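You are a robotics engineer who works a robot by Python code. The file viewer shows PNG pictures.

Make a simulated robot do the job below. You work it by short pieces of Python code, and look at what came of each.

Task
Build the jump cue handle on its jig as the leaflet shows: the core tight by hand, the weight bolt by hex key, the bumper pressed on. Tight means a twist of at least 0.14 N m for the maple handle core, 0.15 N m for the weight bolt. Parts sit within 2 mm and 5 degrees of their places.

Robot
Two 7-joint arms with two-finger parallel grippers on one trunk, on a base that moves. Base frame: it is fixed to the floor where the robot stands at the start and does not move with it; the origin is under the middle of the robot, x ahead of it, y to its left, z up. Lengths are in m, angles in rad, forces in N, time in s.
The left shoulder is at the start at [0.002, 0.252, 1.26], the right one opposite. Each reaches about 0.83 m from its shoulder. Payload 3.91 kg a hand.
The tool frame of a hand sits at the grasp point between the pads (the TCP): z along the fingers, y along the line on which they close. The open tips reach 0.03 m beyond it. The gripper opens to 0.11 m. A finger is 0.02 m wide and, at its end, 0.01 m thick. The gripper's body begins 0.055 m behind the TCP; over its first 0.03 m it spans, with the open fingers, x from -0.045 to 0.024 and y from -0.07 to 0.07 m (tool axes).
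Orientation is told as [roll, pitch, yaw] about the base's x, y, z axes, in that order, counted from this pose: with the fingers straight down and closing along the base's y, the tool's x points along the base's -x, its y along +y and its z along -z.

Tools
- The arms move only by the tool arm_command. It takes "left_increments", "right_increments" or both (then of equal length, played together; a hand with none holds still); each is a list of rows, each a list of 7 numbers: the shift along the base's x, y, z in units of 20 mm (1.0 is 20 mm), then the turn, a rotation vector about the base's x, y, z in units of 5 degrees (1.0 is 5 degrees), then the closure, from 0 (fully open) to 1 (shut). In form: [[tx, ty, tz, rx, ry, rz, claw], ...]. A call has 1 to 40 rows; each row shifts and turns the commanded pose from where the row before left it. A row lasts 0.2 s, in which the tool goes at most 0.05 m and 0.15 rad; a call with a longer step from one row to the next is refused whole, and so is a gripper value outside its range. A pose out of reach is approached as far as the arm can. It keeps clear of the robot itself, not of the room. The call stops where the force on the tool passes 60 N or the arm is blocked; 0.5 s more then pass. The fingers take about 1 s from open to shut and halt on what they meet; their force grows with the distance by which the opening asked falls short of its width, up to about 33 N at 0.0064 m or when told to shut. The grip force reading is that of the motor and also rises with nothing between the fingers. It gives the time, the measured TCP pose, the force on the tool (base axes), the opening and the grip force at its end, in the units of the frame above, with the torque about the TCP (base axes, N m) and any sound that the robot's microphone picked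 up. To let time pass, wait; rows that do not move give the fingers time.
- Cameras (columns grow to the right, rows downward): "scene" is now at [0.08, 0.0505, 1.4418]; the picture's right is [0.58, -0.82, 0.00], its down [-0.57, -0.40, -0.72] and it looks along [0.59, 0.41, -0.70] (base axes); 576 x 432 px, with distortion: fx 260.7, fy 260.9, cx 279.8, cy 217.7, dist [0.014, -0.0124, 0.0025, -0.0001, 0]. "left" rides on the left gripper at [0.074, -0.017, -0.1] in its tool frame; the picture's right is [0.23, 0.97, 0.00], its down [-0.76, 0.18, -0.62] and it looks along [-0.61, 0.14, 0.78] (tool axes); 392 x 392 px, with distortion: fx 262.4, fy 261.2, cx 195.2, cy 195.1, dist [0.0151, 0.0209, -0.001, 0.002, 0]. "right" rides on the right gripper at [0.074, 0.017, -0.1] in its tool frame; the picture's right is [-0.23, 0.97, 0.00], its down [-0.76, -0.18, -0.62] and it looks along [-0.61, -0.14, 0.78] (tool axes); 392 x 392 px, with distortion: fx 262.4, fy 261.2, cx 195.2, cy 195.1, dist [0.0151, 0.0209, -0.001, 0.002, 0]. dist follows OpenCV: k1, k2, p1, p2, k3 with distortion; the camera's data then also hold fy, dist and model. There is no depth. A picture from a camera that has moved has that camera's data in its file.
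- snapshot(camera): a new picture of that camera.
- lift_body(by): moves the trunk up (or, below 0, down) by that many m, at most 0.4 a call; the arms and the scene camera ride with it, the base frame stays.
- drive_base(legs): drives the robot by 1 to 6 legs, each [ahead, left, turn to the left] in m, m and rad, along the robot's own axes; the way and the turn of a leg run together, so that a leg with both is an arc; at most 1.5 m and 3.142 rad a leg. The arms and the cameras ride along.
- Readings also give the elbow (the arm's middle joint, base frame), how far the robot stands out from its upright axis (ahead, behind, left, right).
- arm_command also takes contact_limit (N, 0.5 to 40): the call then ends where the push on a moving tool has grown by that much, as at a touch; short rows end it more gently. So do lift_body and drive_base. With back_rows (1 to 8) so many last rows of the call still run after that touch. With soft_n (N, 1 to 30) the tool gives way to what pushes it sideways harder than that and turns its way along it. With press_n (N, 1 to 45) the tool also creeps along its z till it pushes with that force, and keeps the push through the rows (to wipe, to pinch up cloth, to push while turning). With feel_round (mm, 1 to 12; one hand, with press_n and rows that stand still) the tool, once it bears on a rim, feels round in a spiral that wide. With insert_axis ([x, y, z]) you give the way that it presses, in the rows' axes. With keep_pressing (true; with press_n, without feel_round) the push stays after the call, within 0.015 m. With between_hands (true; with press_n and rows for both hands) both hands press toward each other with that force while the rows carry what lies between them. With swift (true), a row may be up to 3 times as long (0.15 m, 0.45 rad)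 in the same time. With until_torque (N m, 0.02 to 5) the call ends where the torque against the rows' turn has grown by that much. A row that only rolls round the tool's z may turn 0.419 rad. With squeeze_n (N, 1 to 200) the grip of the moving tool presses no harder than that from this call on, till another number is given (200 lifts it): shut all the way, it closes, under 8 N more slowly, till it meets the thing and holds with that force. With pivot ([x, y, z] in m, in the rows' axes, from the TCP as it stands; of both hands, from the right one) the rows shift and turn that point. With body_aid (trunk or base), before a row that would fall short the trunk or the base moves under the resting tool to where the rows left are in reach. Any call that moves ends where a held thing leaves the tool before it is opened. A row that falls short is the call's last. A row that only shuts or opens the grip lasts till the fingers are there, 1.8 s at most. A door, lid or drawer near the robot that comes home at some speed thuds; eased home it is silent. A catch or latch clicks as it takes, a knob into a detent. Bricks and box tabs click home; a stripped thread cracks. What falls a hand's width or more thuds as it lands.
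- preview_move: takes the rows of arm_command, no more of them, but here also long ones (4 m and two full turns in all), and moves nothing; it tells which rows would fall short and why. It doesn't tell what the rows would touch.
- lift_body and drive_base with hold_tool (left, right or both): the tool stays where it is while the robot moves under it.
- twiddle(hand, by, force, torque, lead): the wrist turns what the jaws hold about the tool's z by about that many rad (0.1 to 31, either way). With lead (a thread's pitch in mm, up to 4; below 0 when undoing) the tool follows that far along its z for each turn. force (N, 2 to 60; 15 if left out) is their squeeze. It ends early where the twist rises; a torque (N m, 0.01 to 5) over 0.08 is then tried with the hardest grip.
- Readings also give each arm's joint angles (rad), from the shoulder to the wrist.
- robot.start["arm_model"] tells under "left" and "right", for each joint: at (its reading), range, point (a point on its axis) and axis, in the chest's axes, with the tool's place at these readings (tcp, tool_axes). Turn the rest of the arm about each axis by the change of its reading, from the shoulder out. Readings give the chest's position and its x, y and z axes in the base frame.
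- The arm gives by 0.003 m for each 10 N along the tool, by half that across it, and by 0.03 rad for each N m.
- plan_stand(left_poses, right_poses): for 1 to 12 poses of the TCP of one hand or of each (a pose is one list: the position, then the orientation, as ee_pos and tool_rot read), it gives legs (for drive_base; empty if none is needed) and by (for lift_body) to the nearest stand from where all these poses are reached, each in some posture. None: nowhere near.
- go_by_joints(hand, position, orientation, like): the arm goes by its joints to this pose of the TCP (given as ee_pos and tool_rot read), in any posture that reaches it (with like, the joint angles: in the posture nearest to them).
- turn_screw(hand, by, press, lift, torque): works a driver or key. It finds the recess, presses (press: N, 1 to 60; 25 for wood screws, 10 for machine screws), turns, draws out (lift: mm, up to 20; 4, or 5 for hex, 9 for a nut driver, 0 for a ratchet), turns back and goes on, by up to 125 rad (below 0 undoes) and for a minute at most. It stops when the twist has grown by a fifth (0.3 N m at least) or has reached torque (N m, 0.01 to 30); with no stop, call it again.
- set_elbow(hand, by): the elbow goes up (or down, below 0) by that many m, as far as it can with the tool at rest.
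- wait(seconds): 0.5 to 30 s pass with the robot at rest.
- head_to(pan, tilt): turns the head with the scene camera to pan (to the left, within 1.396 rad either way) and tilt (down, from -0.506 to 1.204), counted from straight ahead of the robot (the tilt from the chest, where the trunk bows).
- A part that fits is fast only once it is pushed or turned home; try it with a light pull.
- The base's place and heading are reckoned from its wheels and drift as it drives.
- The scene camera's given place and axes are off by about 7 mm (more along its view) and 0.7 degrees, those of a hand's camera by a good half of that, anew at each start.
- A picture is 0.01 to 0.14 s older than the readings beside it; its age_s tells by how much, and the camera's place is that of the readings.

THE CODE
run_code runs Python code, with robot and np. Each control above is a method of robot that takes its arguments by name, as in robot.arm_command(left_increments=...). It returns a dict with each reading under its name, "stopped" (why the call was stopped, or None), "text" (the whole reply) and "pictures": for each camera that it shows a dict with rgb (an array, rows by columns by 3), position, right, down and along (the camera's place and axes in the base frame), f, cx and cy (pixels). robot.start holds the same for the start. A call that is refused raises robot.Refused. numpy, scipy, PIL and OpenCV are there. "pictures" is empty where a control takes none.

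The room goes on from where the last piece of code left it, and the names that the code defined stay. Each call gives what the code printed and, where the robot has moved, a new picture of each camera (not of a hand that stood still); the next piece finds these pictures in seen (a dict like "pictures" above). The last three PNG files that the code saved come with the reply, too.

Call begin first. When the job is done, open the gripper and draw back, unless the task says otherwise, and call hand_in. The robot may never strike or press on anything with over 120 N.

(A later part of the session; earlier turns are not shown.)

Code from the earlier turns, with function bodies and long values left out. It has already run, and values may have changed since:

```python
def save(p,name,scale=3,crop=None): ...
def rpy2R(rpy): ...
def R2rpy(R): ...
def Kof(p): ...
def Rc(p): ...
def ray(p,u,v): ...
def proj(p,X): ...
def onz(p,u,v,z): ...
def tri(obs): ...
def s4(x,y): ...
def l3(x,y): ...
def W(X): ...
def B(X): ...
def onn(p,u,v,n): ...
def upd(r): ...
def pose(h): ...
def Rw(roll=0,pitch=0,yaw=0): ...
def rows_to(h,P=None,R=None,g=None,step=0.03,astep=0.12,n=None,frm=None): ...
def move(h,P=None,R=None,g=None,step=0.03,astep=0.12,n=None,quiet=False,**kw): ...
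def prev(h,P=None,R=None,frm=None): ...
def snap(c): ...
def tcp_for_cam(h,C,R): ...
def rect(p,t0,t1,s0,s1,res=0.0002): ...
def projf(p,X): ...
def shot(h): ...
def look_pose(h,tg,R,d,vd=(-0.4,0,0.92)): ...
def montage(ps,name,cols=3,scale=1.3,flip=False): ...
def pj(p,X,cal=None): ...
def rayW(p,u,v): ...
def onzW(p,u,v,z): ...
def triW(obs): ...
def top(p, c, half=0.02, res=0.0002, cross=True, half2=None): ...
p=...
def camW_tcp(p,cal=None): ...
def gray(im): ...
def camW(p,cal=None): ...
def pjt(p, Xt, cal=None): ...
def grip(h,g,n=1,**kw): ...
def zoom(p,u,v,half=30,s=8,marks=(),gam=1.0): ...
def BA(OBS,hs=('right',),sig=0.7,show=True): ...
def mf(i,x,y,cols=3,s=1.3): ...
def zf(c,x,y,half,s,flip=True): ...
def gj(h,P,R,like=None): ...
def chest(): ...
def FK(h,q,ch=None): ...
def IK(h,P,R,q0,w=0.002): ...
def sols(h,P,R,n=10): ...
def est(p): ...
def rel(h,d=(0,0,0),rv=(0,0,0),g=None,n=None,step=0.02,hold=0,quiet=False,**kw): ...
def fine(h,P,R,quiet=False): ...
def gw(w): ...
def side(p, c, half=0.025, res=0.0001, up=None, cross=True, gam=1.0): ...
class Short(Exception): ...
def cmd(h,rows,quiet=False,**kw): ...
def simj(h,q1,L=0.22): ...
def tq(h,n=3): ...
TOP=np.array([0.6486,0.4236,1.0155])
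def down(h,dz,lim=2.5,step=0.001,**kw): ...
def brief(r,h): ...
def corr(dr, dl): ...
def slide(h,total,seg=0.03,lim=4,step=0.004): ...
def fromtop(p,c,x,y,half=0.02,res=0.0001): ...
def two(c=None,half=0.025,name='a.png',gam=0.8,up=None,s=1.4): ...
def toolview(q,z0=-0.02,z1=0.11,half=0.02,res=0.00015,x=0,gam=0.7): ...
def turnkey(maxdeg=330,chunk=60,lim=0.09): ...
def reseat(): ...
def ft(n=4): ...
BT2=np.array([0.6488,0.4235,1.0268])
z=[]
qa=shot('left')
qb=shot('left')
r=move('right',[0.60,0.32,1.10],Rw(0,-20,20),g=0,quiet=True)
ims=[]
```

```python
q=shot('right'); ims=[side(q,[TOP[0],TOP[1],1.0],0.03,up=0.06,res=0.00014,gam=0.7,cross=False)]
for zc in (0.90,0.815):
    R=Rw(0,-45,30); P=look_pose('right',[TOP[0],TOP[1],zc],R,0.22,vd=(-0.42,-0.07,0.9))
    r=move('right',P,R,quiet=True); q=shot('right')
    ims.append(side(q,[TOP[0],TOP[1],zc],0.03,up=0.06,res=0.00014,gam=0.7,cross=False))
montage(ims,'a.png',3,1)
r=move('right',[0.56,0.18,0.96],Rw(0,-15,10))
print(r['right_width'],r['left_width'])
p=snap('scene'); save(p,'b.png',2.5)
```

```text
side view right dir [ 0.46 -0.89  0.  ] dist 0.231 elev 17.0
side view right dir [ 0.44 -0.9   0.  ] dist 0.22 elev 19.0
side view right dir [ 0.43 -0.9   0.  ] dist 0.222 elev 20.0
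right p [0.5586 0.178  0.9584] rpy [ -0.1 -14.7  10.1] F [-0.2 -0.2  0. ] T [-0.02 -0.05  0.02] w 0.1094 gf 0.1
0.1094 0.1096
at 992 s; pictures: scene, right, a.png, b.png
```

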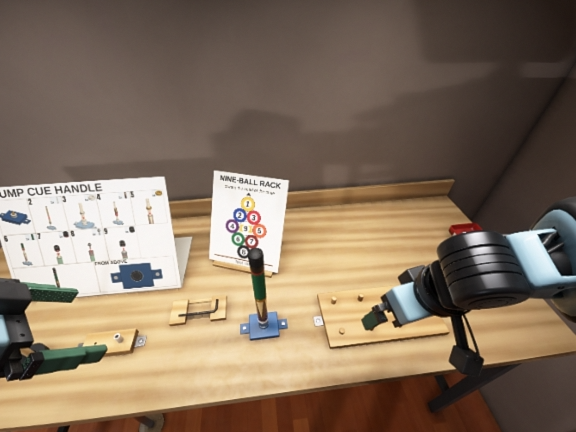

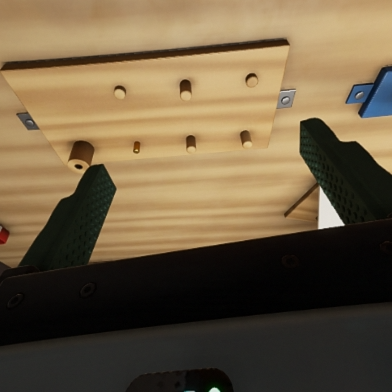

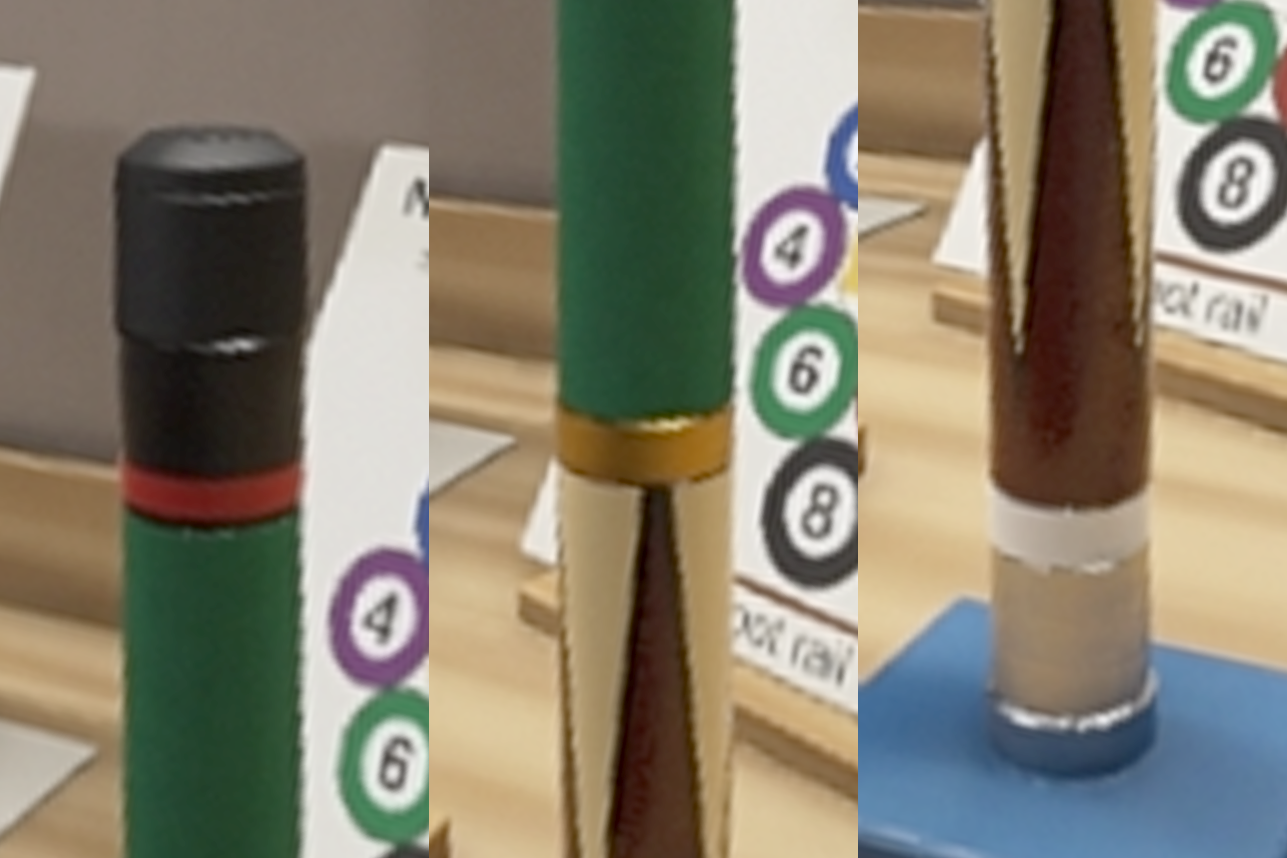

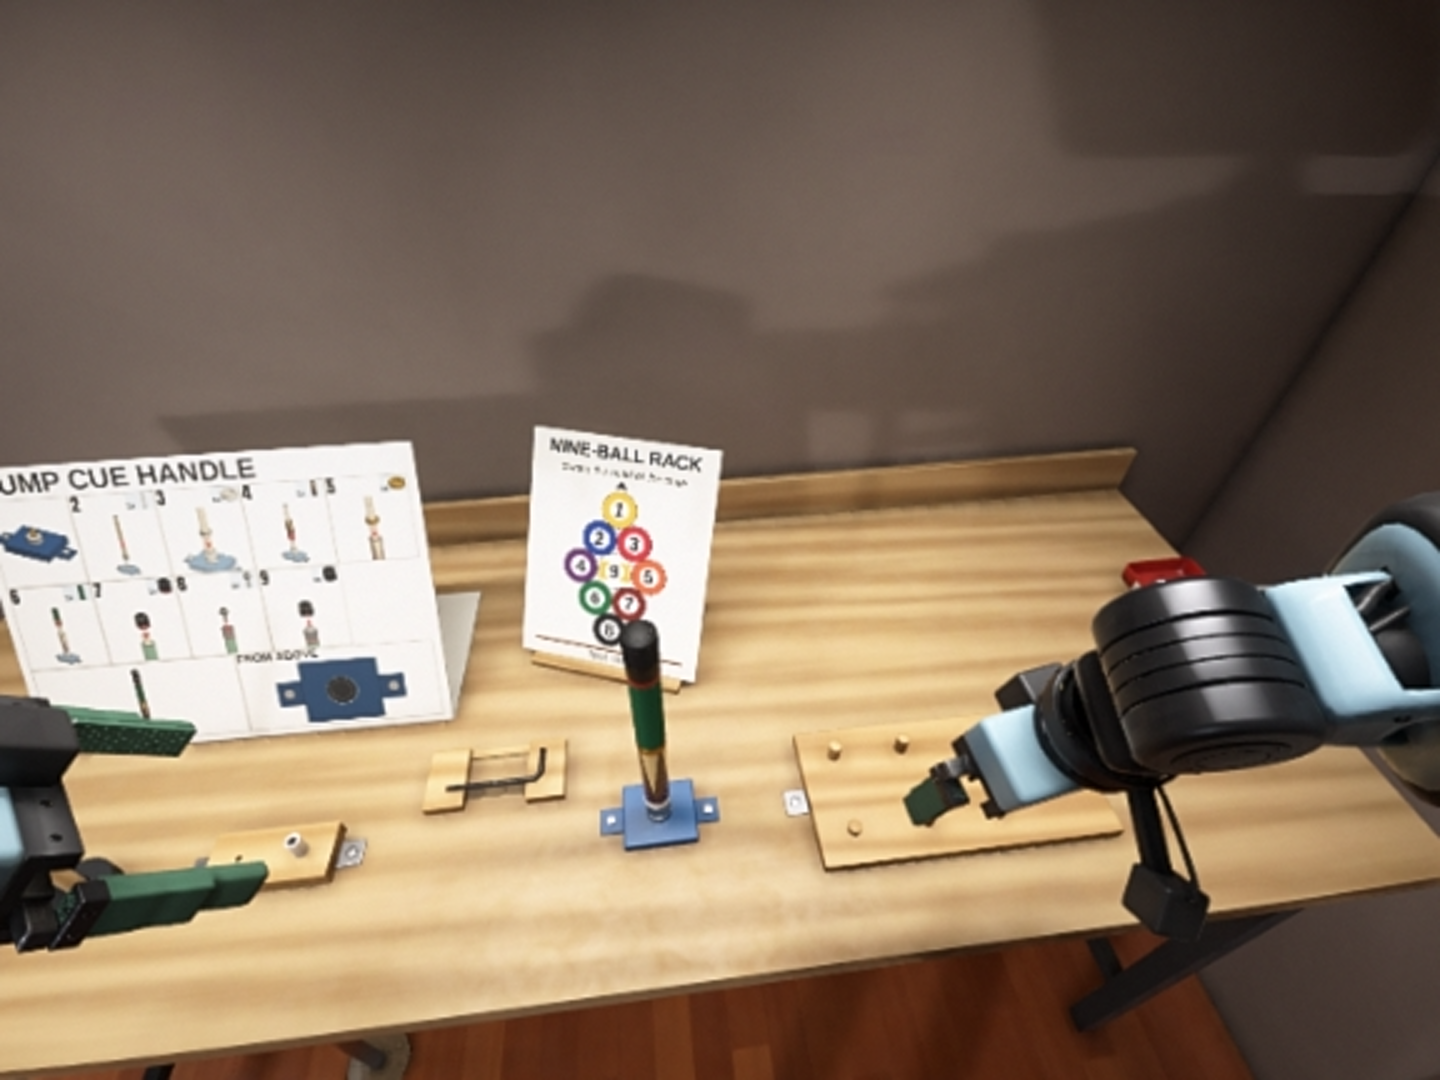

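```python
r=move('left',[0.56,0.70,1.12],Rw(0,0,0))
r=move('right',[0.56,0.17,1.02],Rw(0,0,0))
r=upd(robot.head_to(pan=0.15,tilt=0.7))
p=snap('scene'); save(p,'a.png',2.2)
ql=shot('left'); print('cue base',onzW(ql,*pj(ql,[0.626,0.93,0.77])[0],0.77)); save(zoom(ql,*pj(ql,[0.626,0.90,0.80])[0],70,5,pj(ql,[[0.628,0.935,0.77],[0.628,0.935,0.944]])),'b.png',1)
```

```text
left p [0.5598 0.7002 1.1216] rpy [-0.1 -0.2 -0.1] F [ 0.8 -0.1 -0.3] T [ 0.01 -0.01 -0.01] w 0.1096 gf 0.1
right p [0.5604 0.1703 1.0189] rpy [-0.3 -0.2  0. ] F [ 0.3 -0.1  0.5] T [-0.05 -0.04 -0.02] w 0.1094 gf 0.0
cue base [0.626 0.93  0.77 ]
at 996 s; pictures: scene, right, left, a.png, b.png
```

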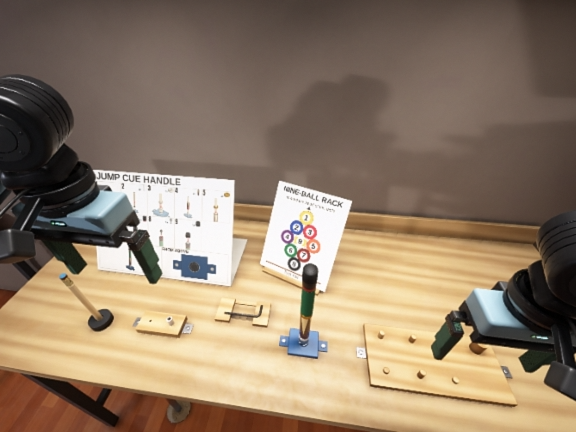

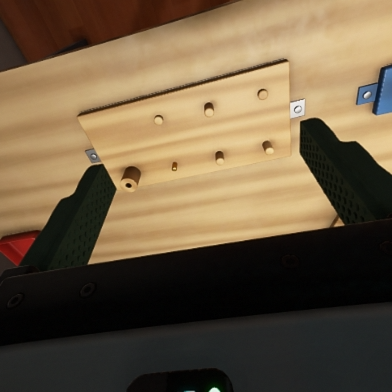

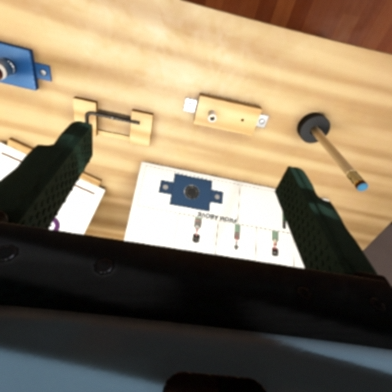

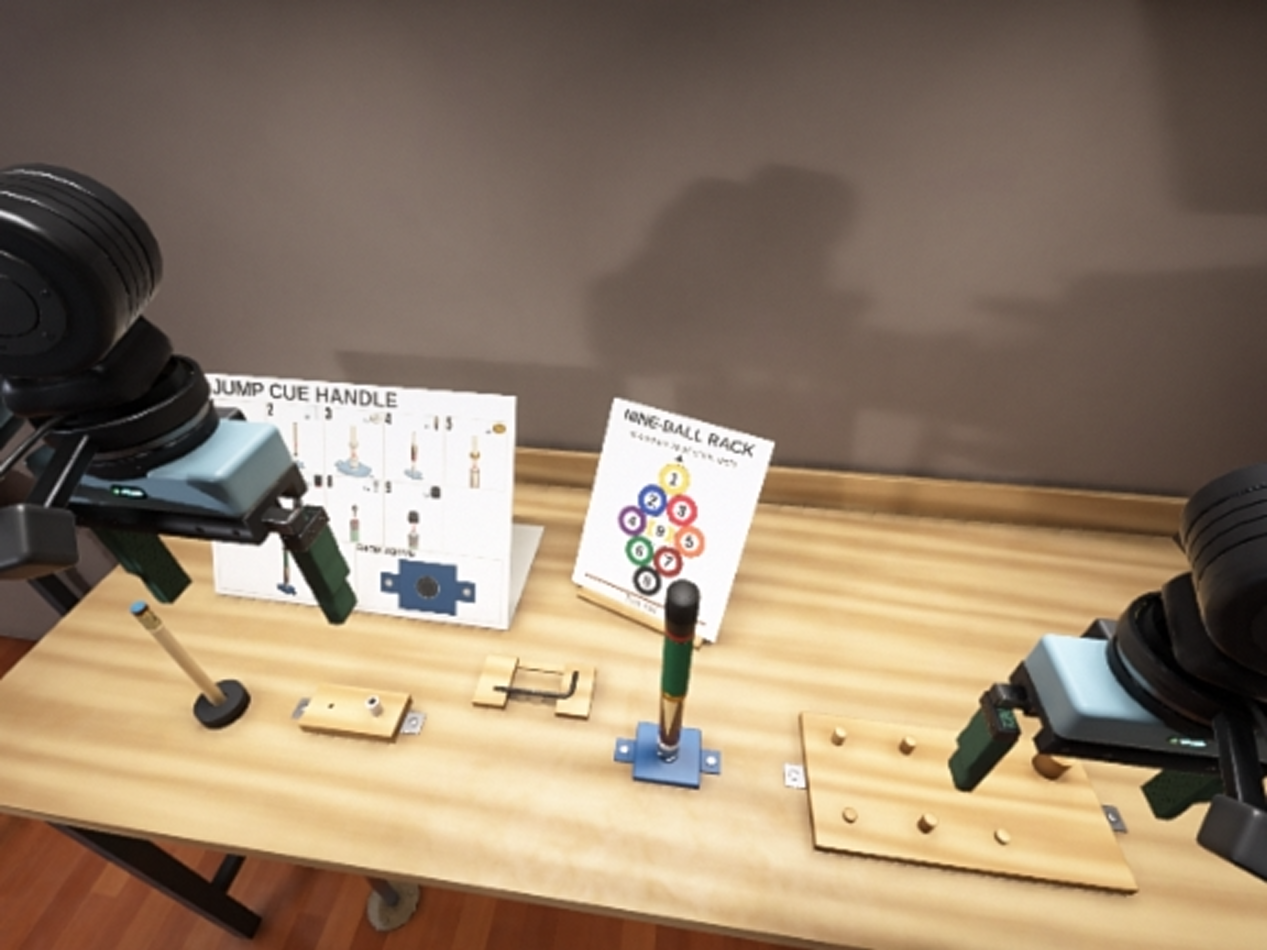

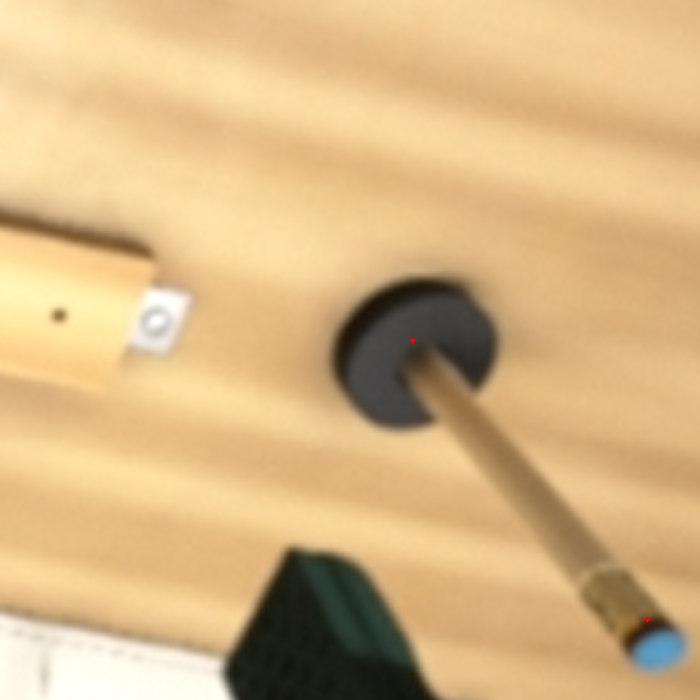

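Request:
hand_in()

```text
Handed in.
```

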